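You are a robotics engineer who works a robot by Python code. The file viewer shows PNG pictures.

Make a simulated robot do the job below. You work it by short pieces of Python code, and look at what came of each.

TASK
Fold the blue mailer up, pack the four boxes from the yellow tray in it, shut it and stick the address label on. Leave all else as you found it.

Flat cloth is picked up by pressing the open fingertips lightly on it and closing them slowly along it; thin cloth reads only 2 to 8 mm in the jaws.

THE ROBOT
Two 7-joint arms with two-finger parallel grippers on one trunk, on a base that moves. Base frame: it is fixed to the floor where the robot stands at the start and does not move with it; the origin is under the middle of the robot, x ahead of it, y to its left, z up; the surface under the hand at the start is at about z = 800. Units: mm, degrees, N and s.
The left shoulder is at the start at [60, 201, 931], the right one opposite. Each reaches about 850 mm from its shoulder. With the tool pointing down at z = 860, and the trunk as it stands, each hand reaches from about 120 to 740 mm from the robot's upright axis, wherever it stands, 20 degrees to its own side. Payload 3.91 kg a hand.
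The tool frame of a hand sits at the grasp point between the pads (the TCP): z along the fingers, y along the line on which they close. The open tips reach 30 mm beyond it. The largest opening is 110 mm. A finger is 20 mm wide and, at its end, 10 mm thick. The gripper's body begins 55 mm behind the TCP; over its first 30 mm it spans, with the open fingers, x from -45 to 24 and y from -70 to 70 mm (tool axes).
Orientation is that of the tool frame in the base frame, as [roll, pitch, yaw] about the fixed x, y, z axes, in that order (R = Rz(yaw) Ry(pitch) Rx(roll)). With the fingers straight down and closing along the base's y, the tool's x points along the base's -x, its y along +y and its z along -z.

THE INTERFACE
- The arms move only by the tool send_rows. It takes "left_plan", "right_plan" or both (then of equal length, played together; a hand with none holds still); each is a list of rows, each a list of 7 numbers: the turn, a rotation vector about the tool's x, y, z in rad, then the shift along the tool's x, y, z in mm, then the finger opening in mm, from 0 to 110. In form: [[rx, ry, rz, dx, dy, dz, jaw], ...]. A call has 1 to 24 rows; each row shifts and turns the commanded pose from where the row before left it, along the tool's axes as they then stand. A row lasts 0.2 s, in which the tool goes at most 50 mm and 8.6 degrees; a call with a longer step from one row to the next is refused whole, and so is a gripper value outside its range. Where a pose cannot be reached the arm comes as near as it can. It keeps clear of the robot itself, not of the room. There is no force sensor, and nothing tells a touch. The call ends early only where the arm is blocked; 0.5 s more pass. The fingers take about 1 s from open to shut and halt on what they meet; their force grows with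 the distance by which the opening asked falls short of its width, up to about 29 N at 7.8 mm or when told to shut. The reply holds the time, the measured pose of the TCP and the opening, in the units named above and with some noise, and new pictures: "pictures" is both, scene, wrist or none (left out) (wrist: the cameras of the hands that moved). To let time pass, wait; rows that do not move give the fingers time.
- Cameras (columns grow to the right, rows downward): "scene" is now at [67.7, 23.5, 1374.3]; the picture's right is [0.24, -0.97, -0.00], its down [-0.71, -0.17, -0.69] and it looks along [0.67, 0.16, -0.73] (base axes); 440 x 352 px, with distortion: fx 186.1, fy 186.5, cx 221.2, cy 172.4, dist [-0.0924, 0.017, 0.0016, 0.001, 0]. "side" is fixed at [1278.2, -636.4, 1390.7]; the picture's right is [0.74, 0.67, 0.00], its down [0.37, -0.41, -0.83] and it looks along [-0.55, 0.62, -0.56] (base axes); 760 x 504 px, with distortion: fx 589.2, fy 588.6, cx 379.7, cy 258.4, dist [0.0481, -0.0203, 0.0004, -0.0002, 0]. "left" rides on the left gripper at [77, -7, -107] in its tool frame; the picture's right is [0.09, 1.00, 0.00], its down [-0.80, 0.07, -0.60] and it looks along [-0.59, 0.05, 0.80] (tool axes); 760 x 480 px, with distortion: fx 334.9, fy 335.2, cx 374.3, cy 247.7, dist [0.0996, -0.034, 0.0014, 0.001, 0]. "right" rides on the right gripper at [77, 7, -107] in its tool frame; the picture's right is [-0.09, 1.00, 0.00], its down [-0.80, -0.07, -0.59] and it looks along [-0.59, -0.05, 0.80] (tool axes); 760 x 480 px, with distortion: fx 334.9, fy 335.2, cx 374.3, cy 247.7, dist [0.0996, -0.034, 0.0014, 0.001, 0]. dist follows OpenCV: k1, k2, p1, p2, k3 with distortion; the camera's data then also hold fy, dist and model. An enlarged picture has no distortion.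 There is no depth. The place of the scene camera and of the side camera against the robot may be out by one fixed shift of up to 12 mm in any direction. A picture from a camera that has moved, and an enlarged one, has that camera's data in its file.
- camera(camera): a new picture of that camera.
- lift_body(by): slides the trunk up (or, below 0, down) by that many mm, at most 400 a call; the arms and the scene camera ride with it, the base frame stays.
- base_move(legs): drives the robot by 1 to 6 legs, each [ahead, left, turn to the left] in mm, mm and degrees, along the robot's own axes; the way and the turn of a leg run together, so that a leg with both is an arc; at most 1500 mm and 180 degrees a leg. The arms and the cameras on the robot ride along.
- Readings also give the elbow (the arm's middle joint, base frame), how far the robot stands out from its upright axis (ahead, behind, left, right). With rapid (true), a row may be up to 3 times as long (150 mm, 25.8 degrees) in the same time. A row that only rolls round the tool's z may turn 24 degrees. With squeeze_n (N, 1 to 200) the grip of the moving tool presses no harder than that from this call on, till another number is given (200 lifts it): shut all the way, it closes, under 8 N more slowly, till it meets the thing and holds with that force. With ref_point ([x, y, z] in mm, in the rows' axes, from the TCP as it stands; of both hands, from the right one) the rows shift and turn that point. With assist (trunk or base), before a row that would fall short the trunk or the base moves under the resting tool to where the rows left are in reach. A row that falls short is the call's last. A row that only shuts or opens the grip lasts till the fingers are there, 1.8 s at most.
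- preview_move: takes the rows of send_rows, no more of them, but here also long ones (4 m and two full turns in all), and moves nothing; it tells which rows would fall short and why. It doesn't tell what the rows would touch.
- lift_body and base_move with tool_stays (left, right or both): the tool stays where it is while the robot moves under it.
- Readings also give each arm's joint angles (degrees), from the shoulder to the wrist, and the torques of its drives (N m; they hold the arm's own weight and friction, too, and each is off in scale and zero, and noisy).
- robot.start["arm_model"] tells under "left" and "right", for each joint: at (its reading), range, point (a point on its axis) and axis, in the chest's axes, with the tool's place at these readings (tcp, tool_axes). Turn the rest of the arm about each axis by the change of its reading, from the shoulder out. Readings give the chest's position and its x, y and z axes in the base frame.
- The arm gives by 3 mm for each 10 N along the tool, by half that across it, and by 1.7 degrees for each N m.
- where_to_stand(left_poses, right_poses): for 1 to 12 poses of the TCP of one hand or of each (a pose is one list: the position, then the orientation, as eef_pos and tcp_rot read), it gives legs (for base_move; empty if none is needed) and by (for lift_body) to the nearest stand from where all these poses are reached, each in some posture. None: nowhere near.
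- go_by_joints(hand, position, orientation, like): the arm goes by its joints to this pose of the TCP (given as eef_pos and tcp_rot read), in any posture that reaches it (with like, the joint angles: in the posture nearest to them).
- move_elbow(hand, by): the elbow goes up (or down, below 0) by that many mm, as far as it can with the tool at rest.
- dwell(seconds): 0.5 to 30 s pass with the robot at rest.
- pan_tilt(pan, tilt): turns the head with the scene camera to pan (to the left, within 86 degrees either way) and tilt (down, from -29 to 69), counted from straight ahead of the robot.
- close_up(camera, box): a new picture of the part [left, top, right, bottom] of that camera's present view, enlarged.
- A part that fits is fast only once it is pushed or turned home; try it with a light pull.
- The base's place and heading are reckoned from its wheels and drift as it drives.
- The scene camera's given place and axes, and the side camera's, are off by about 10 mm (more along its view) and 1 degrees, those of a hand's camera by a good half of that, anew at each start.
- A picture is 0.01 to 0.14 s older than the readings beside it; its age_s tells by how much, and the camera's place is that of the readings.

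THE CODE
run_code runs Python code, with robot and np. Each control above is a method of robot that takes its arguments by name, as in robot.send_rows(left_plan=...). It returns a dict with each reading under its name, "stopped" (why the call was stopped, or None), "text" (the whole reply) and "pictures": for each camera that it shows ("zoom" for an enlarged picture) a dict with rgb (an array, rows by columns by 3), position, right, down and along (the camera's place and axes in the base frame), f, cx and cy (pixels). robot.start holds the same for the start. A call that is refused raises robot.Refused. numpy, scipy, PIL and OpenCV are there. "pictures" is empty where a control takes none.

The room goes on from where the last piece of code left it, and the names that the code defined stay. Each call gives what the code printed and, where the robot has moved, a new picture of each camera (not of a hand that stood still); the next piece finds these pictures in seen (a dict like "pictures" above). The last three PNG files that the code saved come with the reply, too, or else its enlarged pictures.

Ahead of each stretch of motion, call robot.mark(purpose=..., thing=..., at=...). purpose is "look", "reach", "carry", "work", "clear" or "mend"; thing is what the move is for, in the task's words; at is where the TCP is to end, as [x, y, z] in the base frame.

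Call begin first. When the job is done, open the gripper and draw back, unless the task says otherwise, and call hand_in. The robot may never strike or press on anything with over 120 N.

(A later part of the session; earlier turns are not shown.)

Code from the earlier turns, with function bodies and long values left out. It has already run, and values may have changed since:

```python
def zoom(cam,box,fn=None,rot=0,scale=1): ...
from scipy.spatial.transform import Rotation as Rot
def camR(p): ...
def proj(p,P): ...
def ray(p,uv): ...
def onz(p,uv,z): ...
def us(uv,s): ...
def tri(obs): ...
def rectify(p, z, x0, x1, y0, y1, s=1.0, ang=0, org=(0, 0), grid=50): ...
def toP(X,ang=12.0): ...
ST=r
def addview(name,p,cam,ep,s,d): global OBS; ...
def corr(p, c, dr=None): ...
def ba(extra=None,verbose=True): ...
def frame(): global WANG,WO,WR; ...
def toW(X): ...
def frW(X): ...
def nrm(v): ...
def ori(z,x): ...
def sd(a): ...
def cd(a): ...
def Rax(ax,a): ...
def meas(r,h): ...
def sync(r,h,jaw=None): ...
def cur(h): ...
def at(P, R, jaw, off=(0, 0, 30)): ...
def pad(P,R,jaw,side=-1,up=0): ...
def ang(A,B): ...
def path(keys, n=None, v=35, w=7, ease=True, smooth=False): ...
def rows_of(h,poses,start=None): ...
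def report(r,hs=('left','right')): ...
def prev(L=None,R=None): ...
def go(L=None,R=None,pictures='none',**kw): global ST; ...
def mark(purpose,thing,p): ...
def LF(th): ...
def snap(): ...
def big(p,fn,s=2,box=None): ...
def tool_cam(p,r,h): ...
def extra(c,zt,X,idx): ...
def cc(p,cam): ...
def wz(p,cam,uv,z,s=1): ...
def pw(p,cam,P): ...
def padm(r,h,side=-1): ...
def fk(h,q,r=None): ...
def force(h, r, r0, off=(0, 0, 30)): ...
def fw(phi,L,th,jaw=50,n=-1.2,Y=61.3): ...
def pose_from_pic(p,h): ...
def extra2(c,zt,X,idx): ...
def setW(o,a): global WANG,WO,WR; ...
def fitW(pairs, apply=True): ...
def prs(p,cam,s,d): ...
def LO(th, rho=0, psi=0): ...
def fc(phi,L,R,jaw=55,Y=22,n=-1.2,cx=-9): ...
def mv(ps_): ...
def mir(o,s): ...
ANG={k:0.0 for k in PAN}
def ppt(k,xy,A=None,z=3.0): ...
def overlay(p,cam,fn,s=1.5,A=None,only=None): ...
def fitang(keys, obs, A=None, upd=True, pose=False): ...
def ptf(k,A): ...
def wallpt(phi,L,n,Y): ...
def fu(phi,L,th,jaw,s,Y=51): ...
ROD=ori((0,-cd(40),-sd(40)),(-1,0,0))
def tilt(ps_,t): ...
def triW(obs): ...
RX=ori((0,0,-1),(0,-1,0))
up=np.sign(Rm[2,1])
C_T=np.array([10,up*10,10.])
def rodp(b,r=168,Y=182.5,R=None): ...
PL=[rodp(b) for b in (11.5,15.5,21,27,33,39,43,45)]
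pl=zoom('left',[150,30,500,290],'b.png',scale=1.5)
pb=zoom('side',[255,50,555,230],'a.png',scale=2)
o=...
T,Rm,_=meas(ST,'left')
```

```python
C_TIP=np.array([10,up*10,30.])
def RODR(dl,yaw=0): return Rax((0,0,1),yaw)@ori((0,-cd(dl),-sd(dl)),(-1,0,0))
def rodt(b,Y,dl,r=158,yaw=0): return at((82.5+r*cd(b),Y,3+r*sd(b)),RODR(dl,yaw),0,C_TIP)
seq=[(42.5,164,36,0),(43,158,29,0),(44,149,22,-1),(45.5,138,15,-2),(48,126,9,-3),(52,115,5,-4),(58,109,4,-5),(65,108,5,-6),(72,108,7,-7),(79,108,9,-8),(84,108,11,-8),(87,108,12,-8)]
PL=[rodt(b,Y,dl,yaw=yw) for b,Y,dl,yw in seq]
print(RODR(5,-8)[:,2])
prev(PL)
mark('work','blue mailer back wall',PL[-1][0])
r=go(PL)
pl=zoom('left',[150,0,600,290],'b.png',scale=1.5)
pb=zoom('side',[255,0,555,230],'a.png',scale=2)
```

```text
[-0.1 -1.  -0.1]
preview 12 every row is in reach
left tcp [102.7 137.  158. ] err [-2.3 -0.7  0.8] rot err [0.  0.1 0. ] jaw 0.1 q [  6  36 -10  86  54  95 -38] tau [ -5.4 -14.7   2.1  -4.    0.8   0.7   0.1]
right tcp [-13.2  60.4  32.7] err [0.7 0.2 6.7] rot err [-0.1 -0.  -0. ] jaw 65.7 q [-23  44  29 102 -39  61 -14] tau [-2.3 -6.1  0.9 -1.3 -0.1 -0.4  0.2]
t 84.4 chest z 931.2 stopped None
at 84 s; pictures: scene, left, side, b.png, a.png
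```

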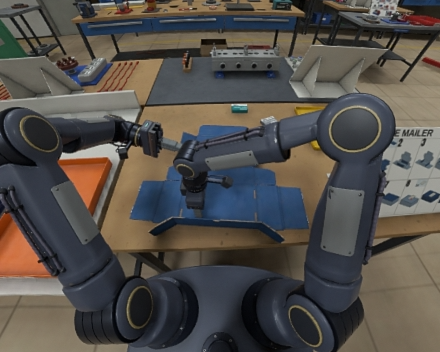

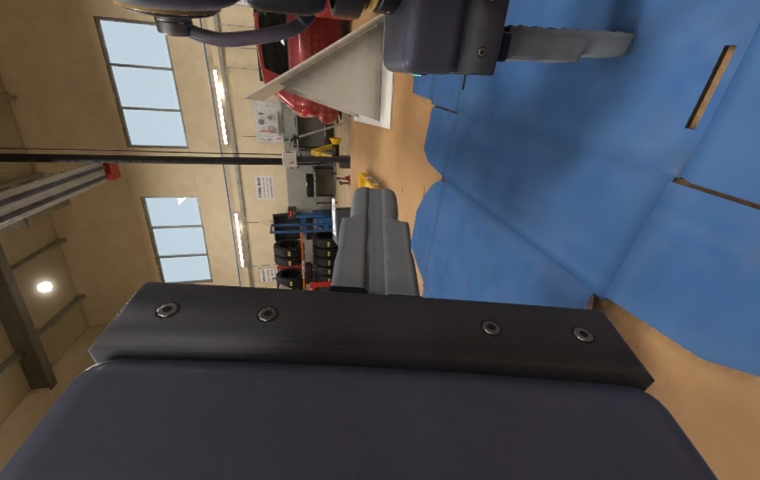

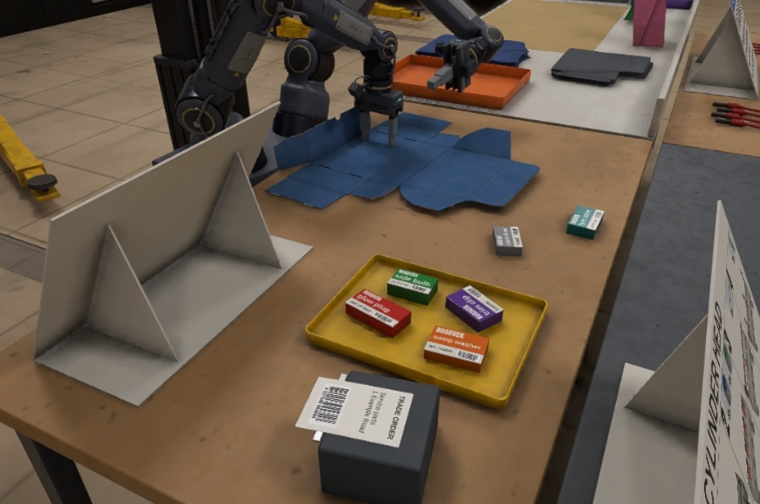

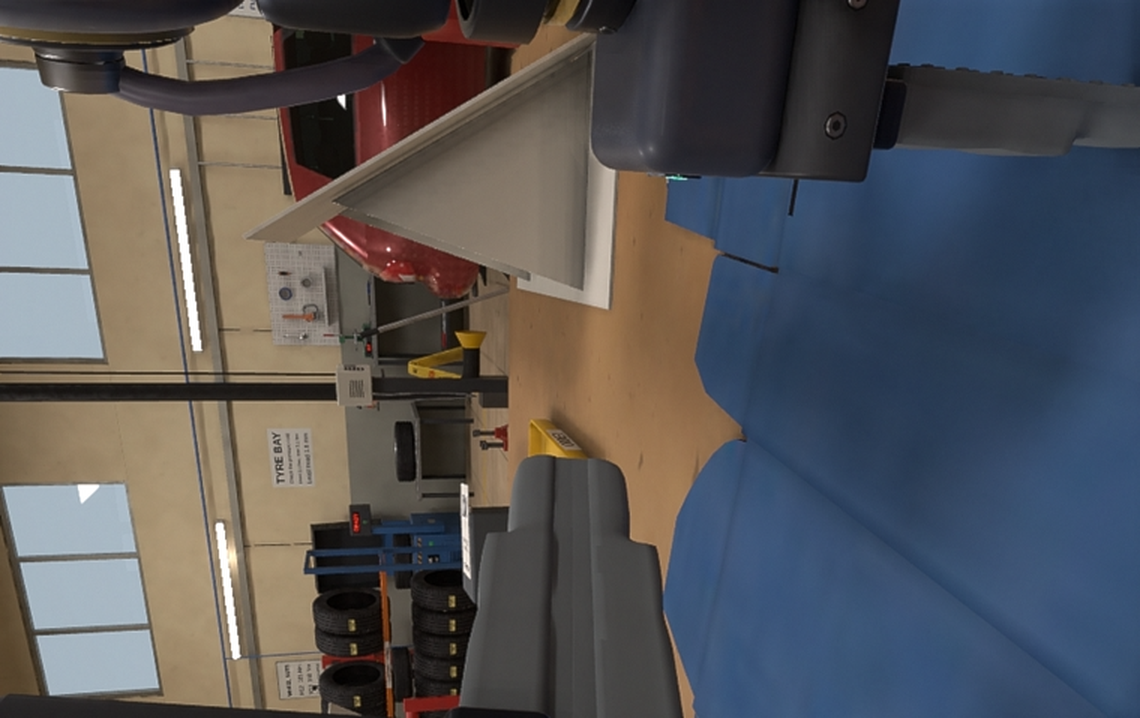

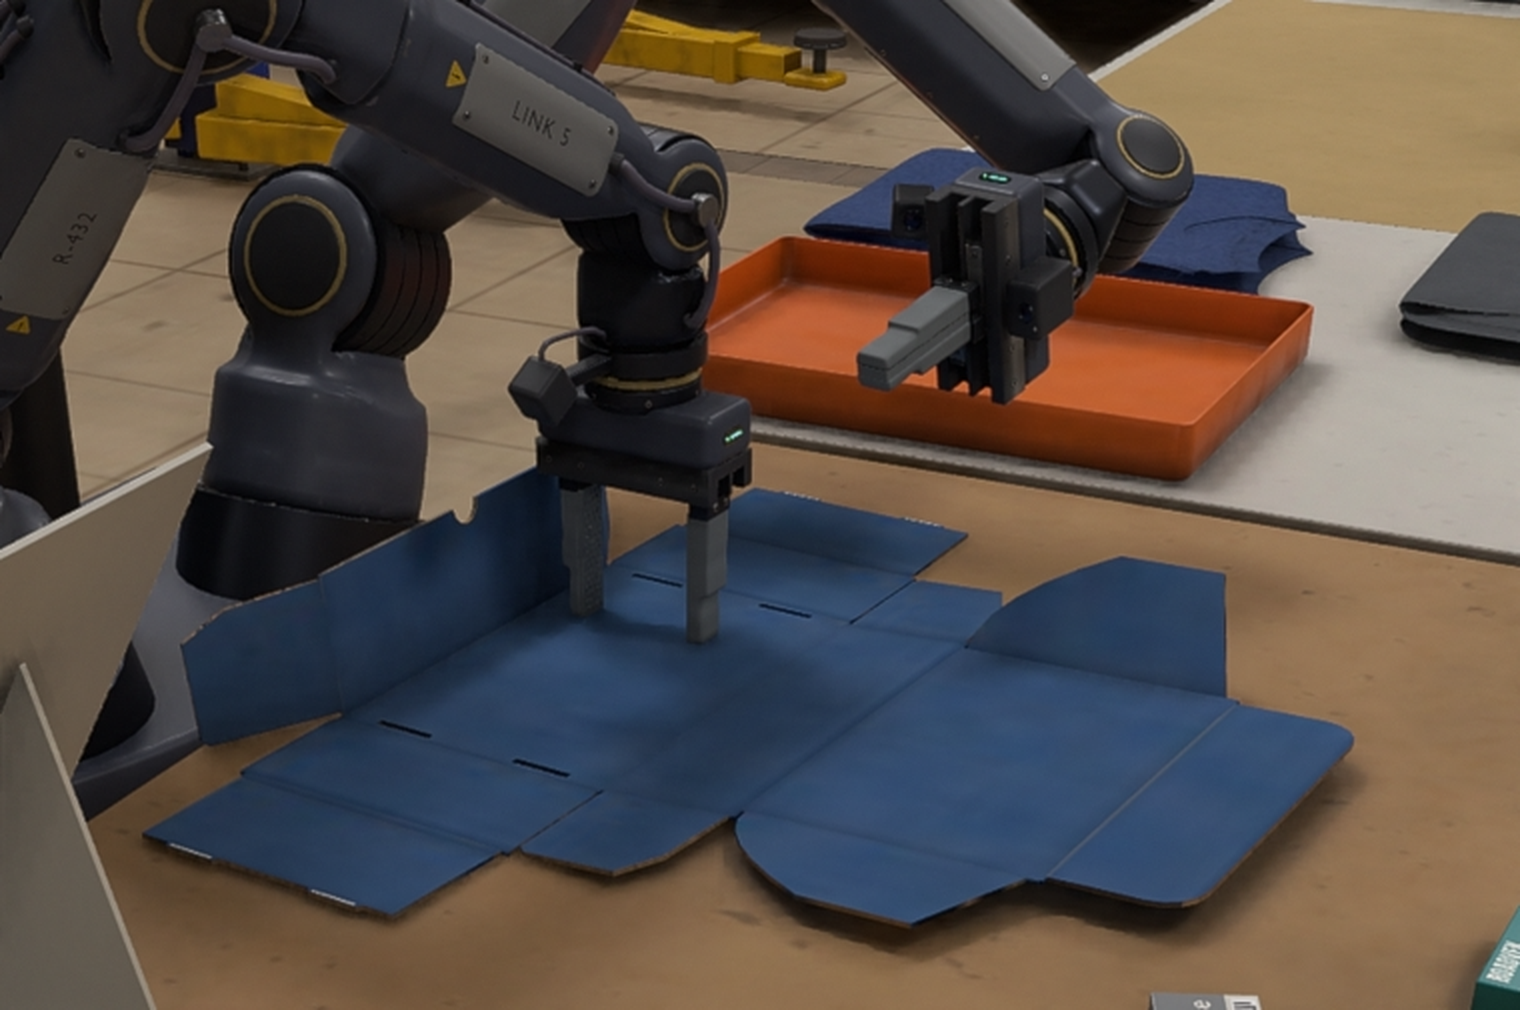

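```python
ANG.update(B=5,lid=0,wL=45)
o=[(pb,'side',2,'eBR',(140,-202),3,(614,870)),(pb,'side',2,'B',(158,-125.5),3,(729,815)),(pb,'side',2,'wL',(286.4,184.2),3,(1225,575)),(pb,'side',2,'wL',(228,184.2),3,(1121,556)),(pb,'side',2,'lid',(317.5,117.6),3,(1240,702)),(pb,'side',2,'wR',(286.4,-184.2),3,(911,921)),(pb,'side',2,'eBL',(140,202),3,(1001,592)),
(pb,'side',2,'iR',(-75.4,-286.2),3,(143,833)),(pb,'side',2,'iR',(75.4,-286.2),3,(390,914)),(pb,'side',2,'iL',(75.4,286.2),3,(968,534)),(pb,'side',2,'iL',(-75.4,286.2),3,(755,489))]
fitang(['B','lid','wL'],o,pose=True)
overlay(pb,'side','a.png',2)
print(toW(ST['chest position']),WANG)
```

```text
{'B': 4.0, 'lid': -1.6, 'wL': 44.5} [-0.1  0.7 -0.1] res [0.9 1.  0.5 0.6 1.6 1.9 0.6 0.6 1.1 1.1 1.5]
[-361.8  -27.3  131.3] 8.718590962623155
at 84 s; pictures: a.png
```

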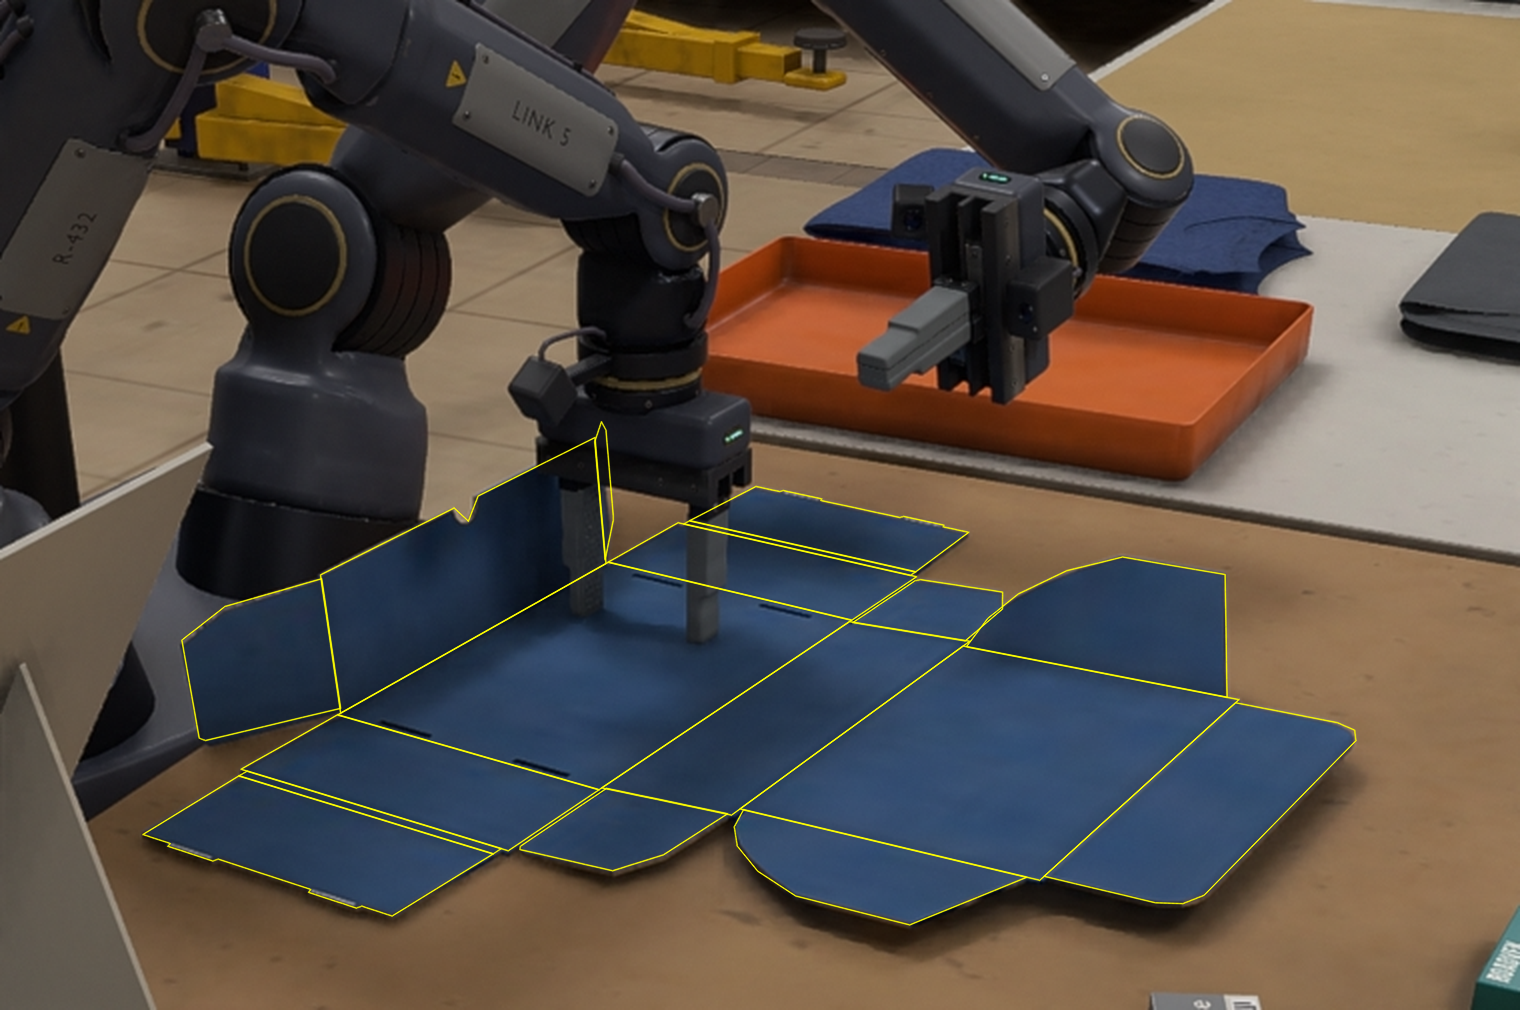

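```python
def onpanel(k,xy,zdir,xdir,jaw,A=None,back=0,z=1.5):
    R,t=ptf(k,A or ANG); Rf=ori(zdir,xdir); P=np.array([xy[0],xy[1],z])
    p,Rr,j=at(R@P+t,R@Rf,jaw); return (p-back*Rr[:,2],Rr,j)
def wg(A=None,jaw=0,back=0): return onpanel('wL',(257,117.6+16),(0,-1,0),(1,0,0),jaw,A,back)
sync(ST,'left',0)
g=wg(jaw=20,back=62); c=cur('left')
def Rroll(dl,ro): return RODR(dl)@Rax((0,0,1),-ro)
k1=(np.array([170,200,165.]),Rroll(22,60),8); k2=(np.array([235,228,135.]),Rroll(34,120),16)
PL=path([c,k1,k2,g],n=27,smooth=True,w=7)
print(max(ang(a[1],b[1]) for a,b in zip(PL[:-1],PL[1:])))
prev(PL)
mark('mend','blue mailer lid wing',wg()[0])
r=go(PL)
pl=robot.camera(camera='left')['pictures']['left']; overlay(pl,'left','b.png',1.5)
```

```text
7.131660558937008
preview 27 every row is in reach
left tcp [253.6 195.   87.3] err [-0.1 -0.7  0.4] rot err [ 0.2 -0.1 -0. ] jaw 19.3 q [ -7  58 -42  49  58  94 151] tau [ -7.  -18.3  -0.6  -5.7   0.8   0.3   0.1]
right tcp [-13.2  59.8  32.7] err [0.7 0.2 6.7] rot err [-0.1 -0.1 -0. ] jaw 65.7 q [-23  44  29 102 -39  61 -14] tau [-2.1 -5.3  1.1 -1.8 -0.  -0.2  0.1]
t 90.9 chest z 931.2 stopped None
at 91 s; pictures: scene, left, side, b.png
```

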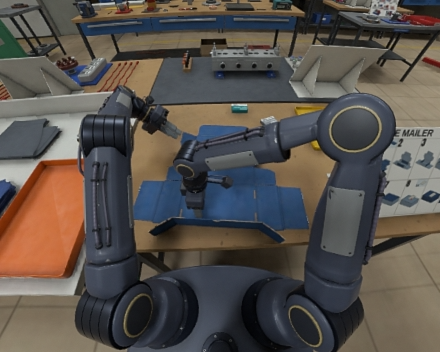

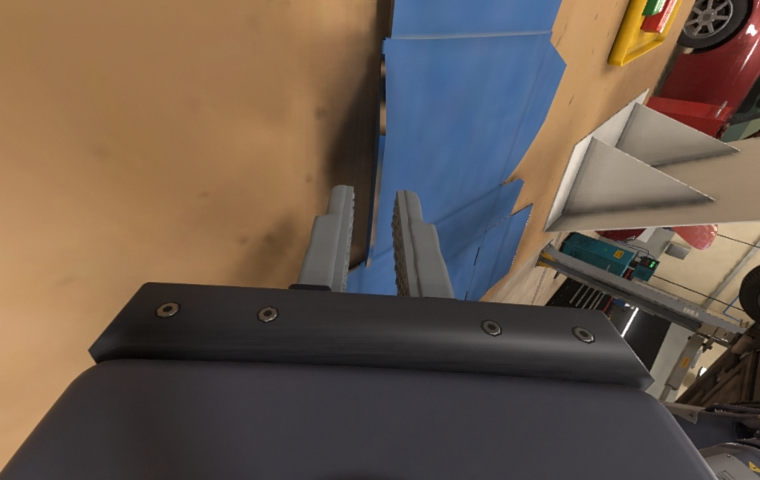

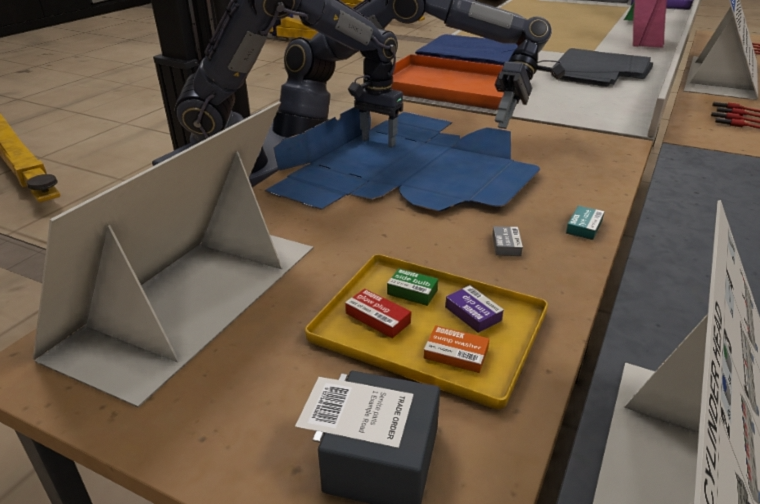

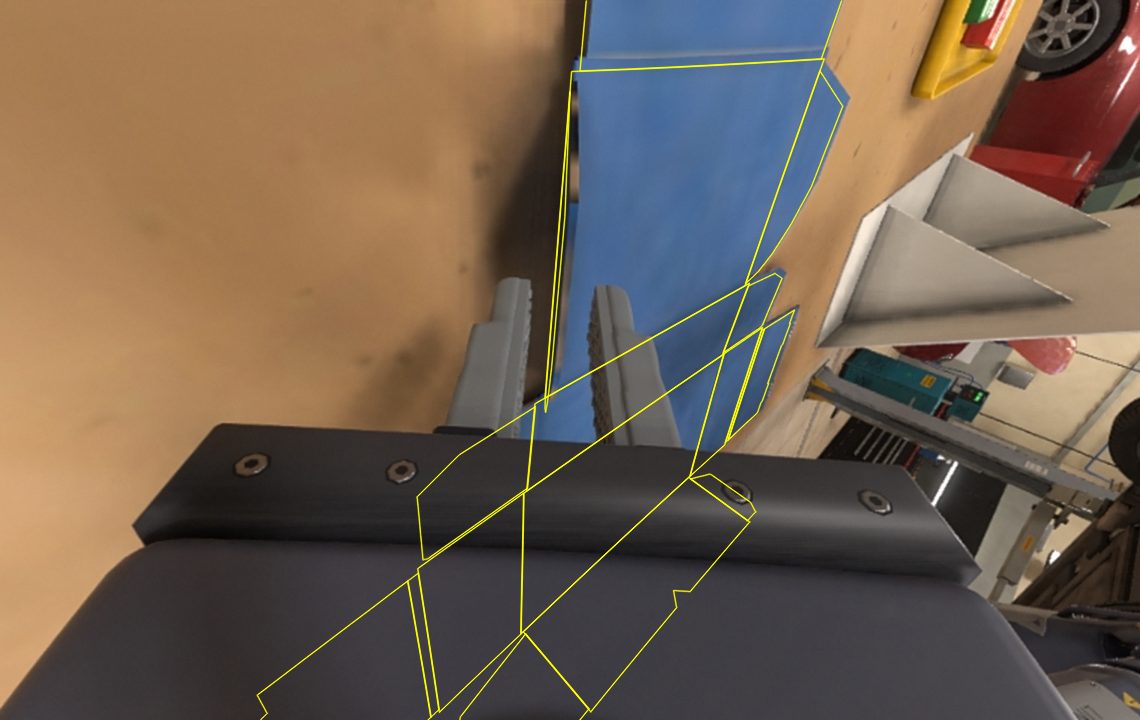

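```python
g=wg(jaw=20); sh=g[1][:,1]*1.5*np.sign(g[1][2,1]); print(g[1][:,1],sh)
g=(g[0]+sh,g[1],20.)
mark('reach','blue mailer lid wing',g[0])
r=go(path([cur('left'),g],n=4)+[(g[0],g[1],0.)],squeeze_n=200)
def AA(**k): B=dict(ANG); B.update(k); return B
def wgo(f,**k):
    p,R,j=wg(AA(**k)); return (p+sh*f,R,0.)
seq=[(6,-0.5,44),(10,1,42),(15,3,39),(21,4,36),(27,5,32),(33,5,28),(39,5,24),(45,5,21),(49,5,19),(51,5,18)]
PL=[wgo(1,B=b,lid=l,wL=w) for b,l,w in seq]
print(max(ang(a[1],b[1]) for a,b in zip([cur('left')]+PL[:-1],PL)))
prev(PL)
mark('work','blue mailer back wall',wgo(1,B=86,lid=2,wL=5)[0])
r=go(PL); ANG.update(B=51,lid=5,wL=18)
pb=zoom('side',[255,0,555,230]); overlay(pb,'side','a.png',2)
```

```text
[-0.  -0.7  0.7] [-0.  -1.1  1.1]
left tcp [254.9 149.1  46.1] err [-0.5 -1.4  1.6] rot err [-0.  -0.2 -0.1] jaw 2.4 q [-11  61 -40  55  59  86 149] tau [ -7.  -18.   -0.7  -5.1   0.7   0.5   0. ]
right tcp [-13.2  59.8  32.7] err [0.7 0.2 6.7] rot err [-0.1 -0.  -0. ] jaw 65.7 q [-23  44  29 102 -39  61 -14] tau [-2.1 -5.7  1.  -1.6 -0.1 -0.3  0.2]
t 92.6 chest z 931.2 stopped None
8.0610229971252
preview 10 every row is in reach
left tcp [173.9 160.6 152.2] err [-0.8 -0.2  0.2] rot err [ 0.1 -0.2 -0. ] jaw 2.3 q [ -2  38 -27  87  76  88  84] tau [ -6.6 -17.2   1.8  -6.1   2.1   1.3   0. ]
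right tcp [-12.1  58.9  33.5] err [ 1.8 -0.7  7.5] rot err [-0.1 -0.3 -0.2] jaw 65.7 q [-24  44  29 102 -39  61 -13] tau [-3.1 -5.7  1.4 -0.9  0.1 -0.5  0.1]
t 95.1 chest z 931.1 stopped None
at 95 s; pictures: scene, left, side, a.png
```

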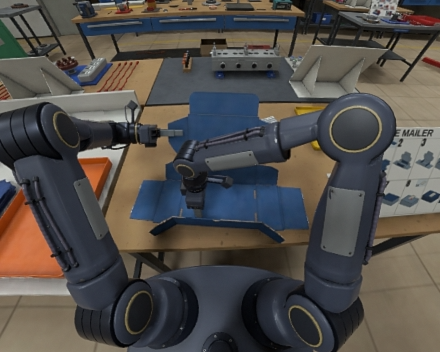

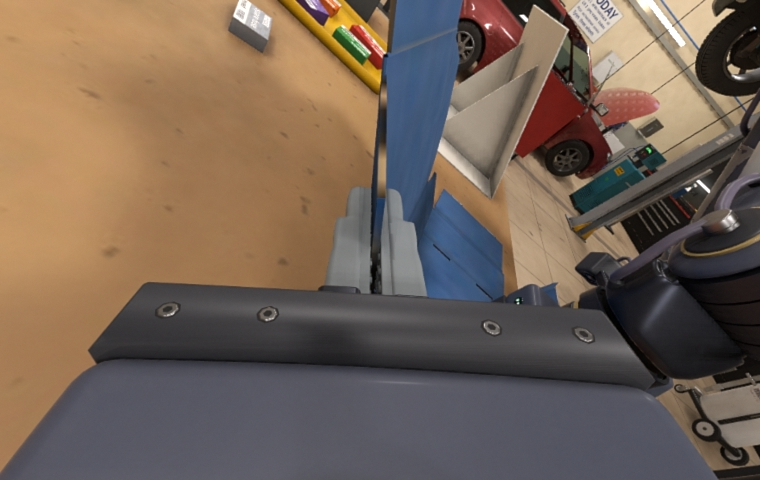

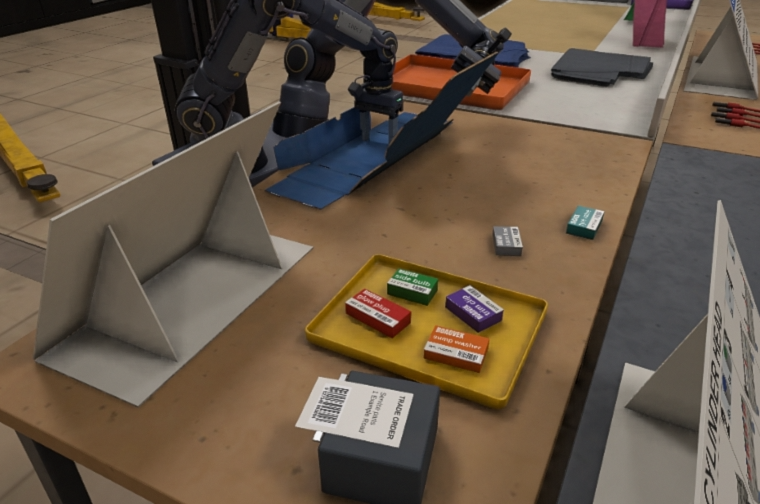

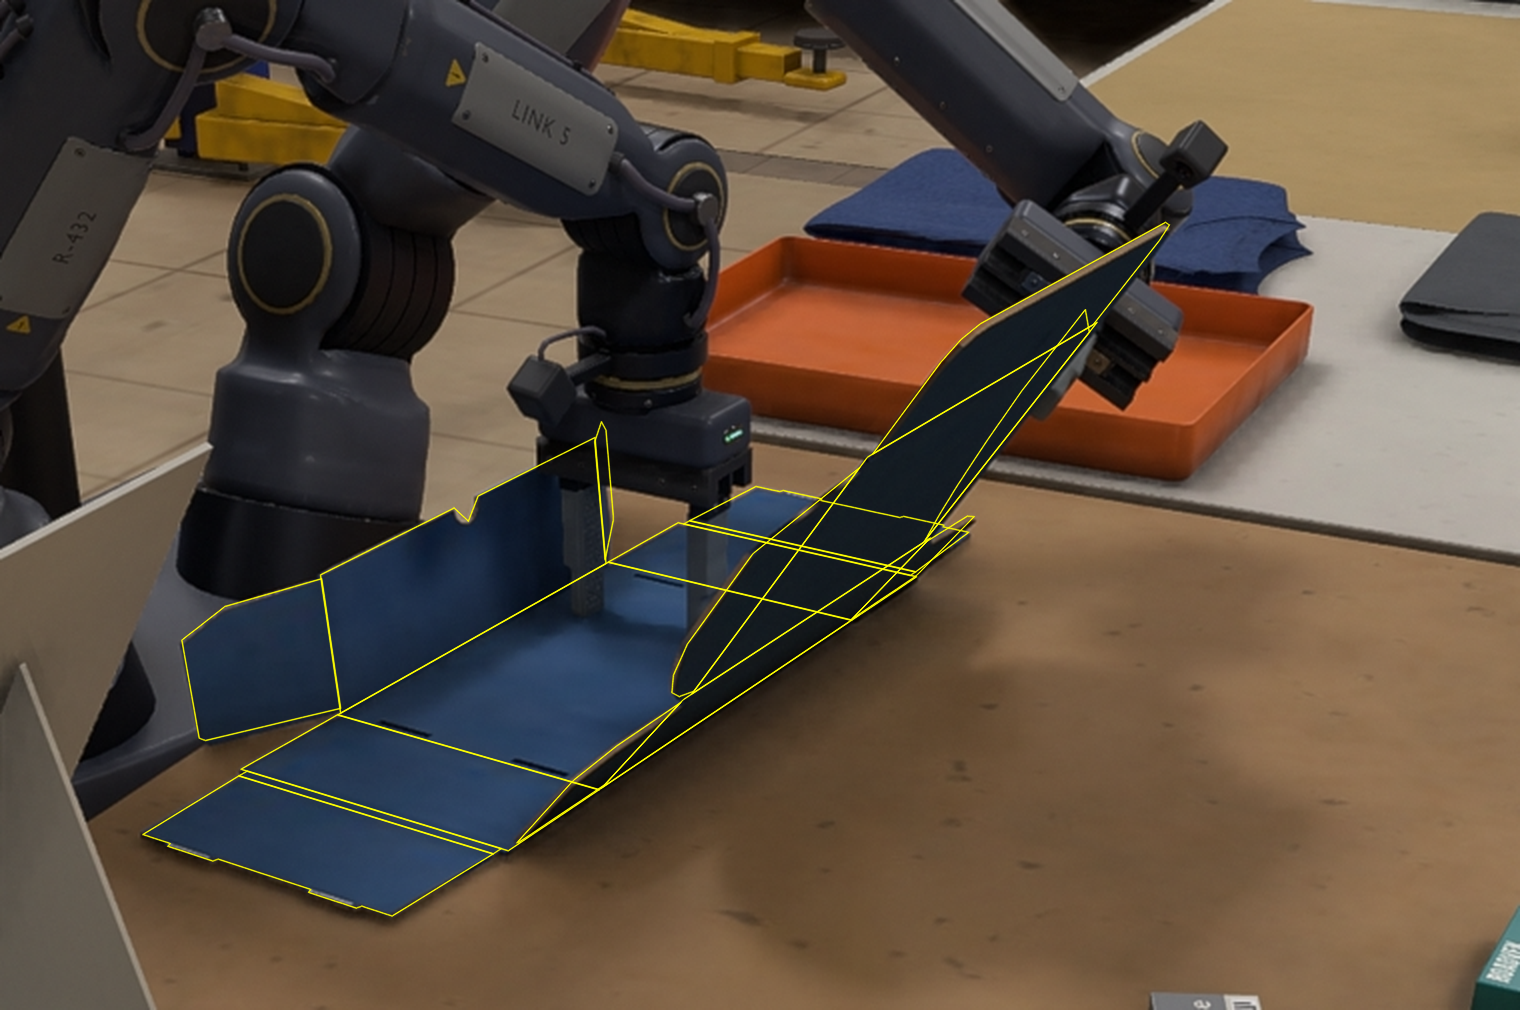

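```python
seq=[(54,5,17),(60,5,14),(67,4,11),(74,4,8),(81,3,5),(86,2,3),(88,2,2)]
PL=[wgo(0.5,B=b,lid=l,wL=w) for b,l,w in seq]
PL+=[(PL[-1][0]+[0,0,-2.5],PL[-1][1],0.)]
prev(PL)
mark('work','blue mailer back wall',PL[-1][0])
r=go(PL); ANG.update(B=88,lid=2,wL=2)
c=cur('right'); t=c[0]+c[1]@[0,0,30]
u1=at((t[0],t[1]-5,22),RX,66); u2=at((-8,-120,26),RX,80); u3=at((0,-250,16),RX,100); u4=at((0,-250,-4),RX,100)
PR=path([c,u1,u2,u3],n=12,smooth=True)+path([u3,u4],n=3,ease=False)
prev(None,PR)
pb=zoom('side',[255,0,555,230]); overlay(pb,'side','a.png',2)
print('card',toW(Rot.from_euler('z',12,degrees=True).apply([[514,-161,1072],[370,-165,800],[560,-160,800]])))
```

```text
preview 8 every row is in reach
left tcp [ 84.2 163.3 177.6] err [-0.8  0.2  2.1] rot err [-0.1 -0.4 -0.4] jaw 2.3 q [  3  33 -23  95  69 103  44] tau [ -4.9 -12.6   2.2  -3.6   0.7   1.6   0.1]
right tcp [-12.2  59.1  33.3] err [ 1.7 -0.5  7.3] rot err [-0.1 -0.1 -0. ] jaw 65.7 q [-23  44  29 102 -39  61 -14] tau [-2.5 -5.3  1.4 -1.4 -0.  -0.5  0.2]
t 96.9 chest z 931.0 stopped None
preview 15 every row is in reach
card [[ 110.7 -402.5  272.1]
 [ -32.8 -414.7    0.1]
 [ 156.6 -398.8    0.1]]
at 97 s; pictures: scene, left, side, a.png
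```

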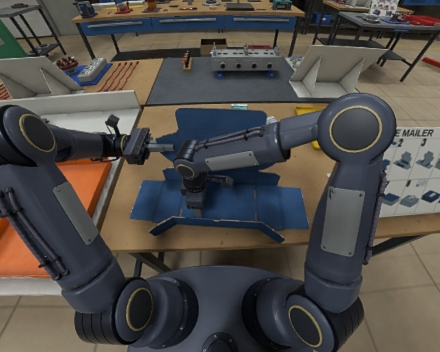

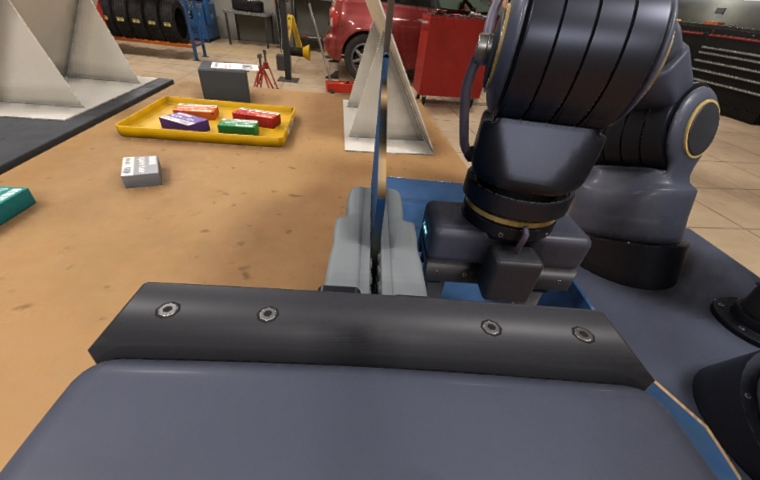

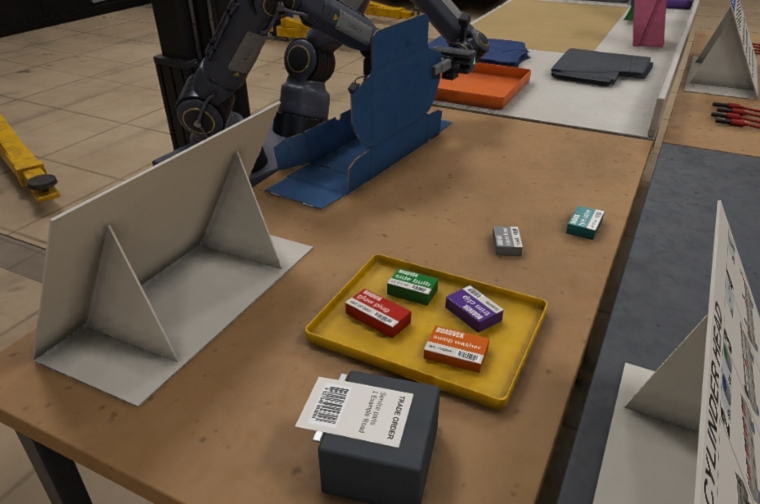

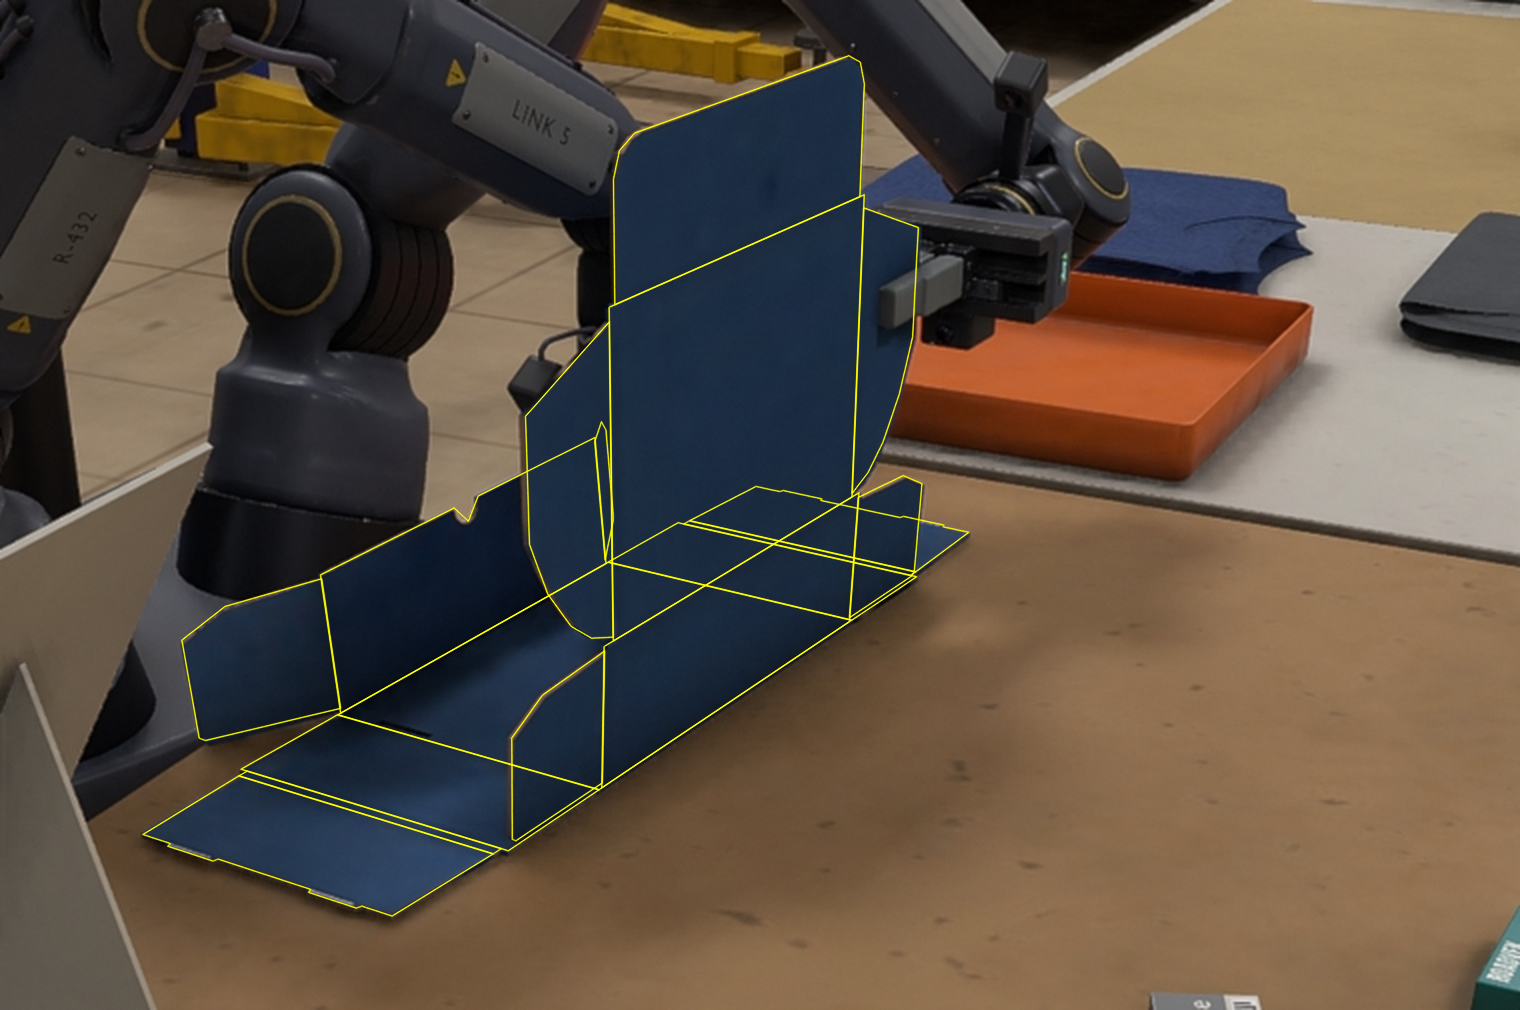

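```python
mark('reach','blue mailer side panel',u4[0])
r=go(None,PR)
seq=[(91,2,2),(97,2,1),(104,2,-1),(111,2,-3),(118,2,-5),(125,2,-7),(132,2,-9),(138,2,-11),(143,2,-13)]
PL=[wgo(0.5,B=b,lid=l,wL=w) for b,l,w in seq]
PL=[(p+R[:,0]*(-1.5),R,j) for p,R,j in PL]
prev(PL+[wgo(0,B=150,lid=2,wL=-15)])
pb=zoom('side',[255,0,555,230]); overlay(pb,'side','a.png',2)
for b in (143,150):
    A=AA(B=b,lid=2,wL=-15); p,R,j=wgo(0,B=b,lid=2,wL=-15)
    print(b,'tuck',ppt('tuck',[(388,113),(388,-113)],A),'cam',p+R@[80,-7,-113],'wrist',p+R@[0,0,-205],'low body',p+R@[0,62,-55],p+R@[0,-62,-55])
pts=fk('right',ST['right_joint angles'])[0]; print(pts); print(fk('left',ST['left_joint angles'])[0])
```

```text
left tcp [ 84.5 163.3 175.9] err [-0.5  0.2  0.4] rot err [-0.1  0.3 -0.5] jaw 2.3 q [  3  34 -23  95  69 103  45] tau [ -4.3 -12.4   1.2  -4.2   0.7   0.9  -0. ]
right tcp [   1.3 -250.8   33.2] err [ 1.3 -0.8  7.2] rot err [-0.   0.1  0.1] jaw 102.1 q [ 20  12  21 123 -32  51 -65] tau [-0.7 -2.4  0.7 -1.8  0.  -0.4  0.2]
t 100.3 chest z 930.9 stopped None
preview 10 every row is in reach
143 tuck [[-166.2  113.   180.4]
 [-166.2 -113.   180.4]] cam [-96.1 269.  191.5] wrist [-20.8 359.7 159.6] low body [-77.4 230.8  78.8] [ -8.7 198.7 176.9]
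150 tuck [[-186.   113.   148.7]
 [-186.  -113.   148.7]] cam [-117.8  269.   168.4] wrist [-39.1 359.7 145.9] low body [-85.5 230.8  58.7] [-29.2 198.7 164.5]
[[-294.5 -170.4  -19.9]
 [-291.4 -225.4  131.3]
 [-269.6 -264.8  222.2]
 [-218.8 -356.8  434.2]
 [-148.8 -323.2  371.5]
 [  -0.  -251.7  238.2]
 [   0.1 -251.6  168.2]]
[[-311.3  121.5  -20. ]
 [-314.6  176.7  131.2]
 [-260.7  211.5  209.7]
 [-134.9  292.7  392.9]
 [ -66.8  316.4  323.8]
 [  77.8  366.7  176.8]
 [  79.6  296.7  176.9]]
at 100 s; pictures: scene, right, left, side, a.png
```

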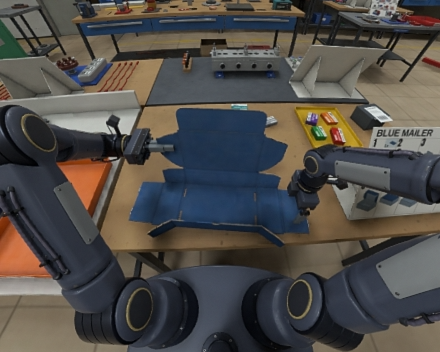

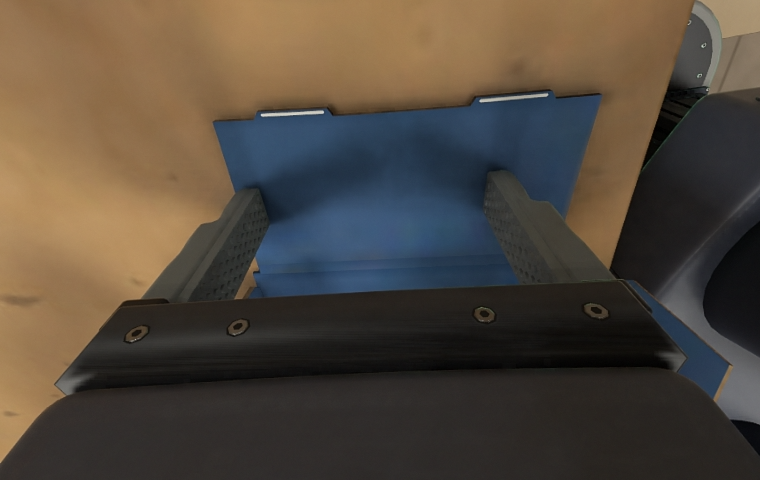

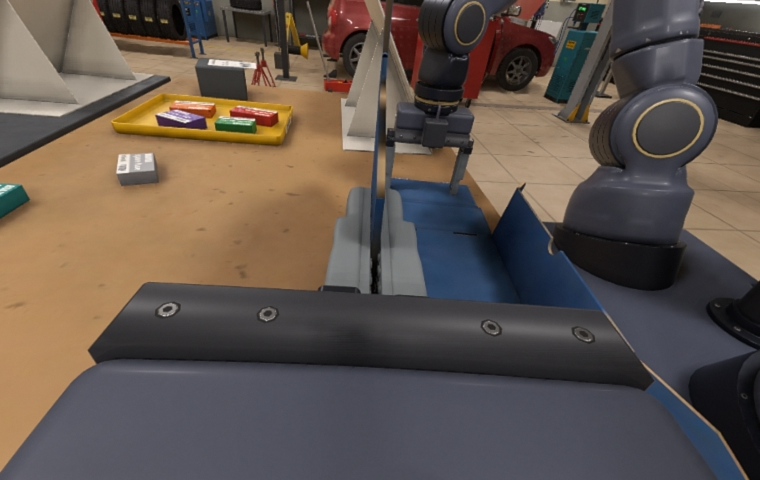

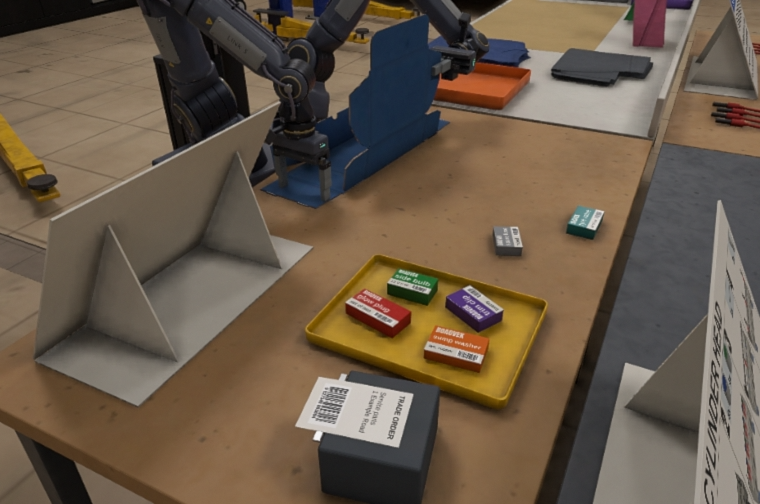

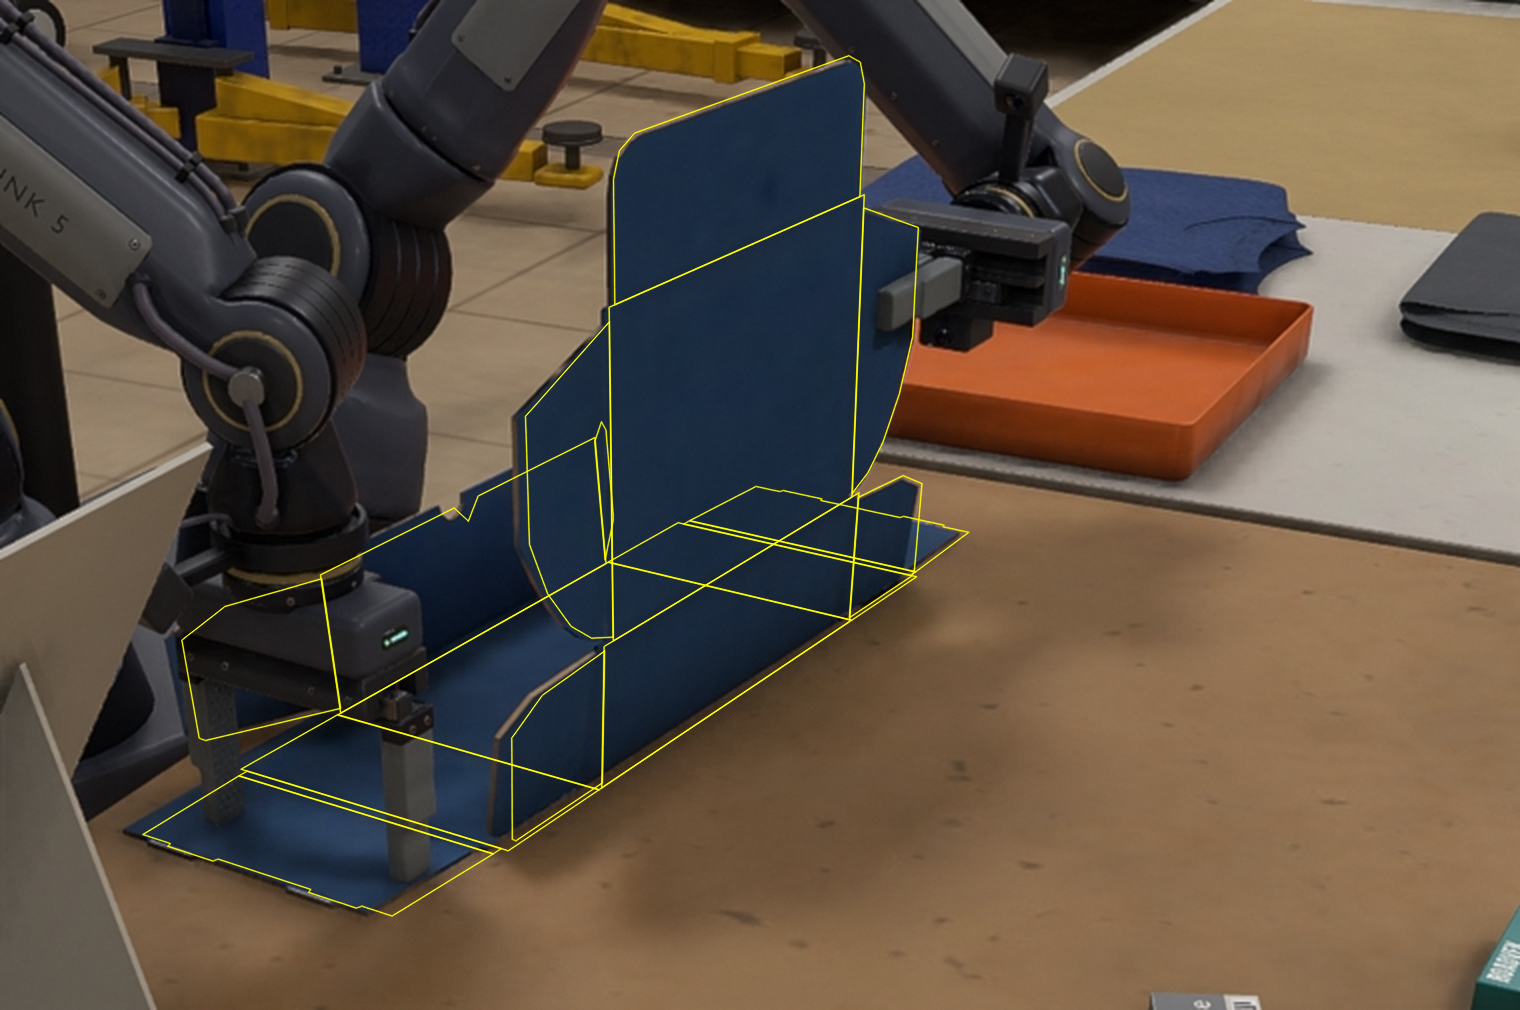

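```python
report(ST)
ps=robot.camera(camera='side')['pictures']['side']
pc=robot.camera(camera='scene')['pictures']['scene']
pr=robot.camera(camera='right')['pictures']['right']
overlay(ps,'side','a.png',2)
overlay(pc,'scene','b.png',3)
overlay(pr,'right','c.png',1.5)
```

```text
left tcp [ 84.5 163.3 175.9] err [-0.5  0.2  0.4] rot err [-0.1  0.3 -0.5] jaw 2.3 q [  3  34 -23  95  69 103  45] tau [ -4.3 -12.4   1.2  -4.2   0.7   0.9  -0. ]
right tcp [   1.3 -250.8   33.2] err [ 1.3 -0.8  7.2] rot err [-0.   0.1  0.1] jaw 102.1 q [ 20  12  21 123 -32  51 -65] tau [-0.7 -2.4  0.7 -1.8  0.  -0.4  0.2]
t 100.3 chest z 930.9 stopped None
at 100 s; pictures: a.png, b.png, c.png
```

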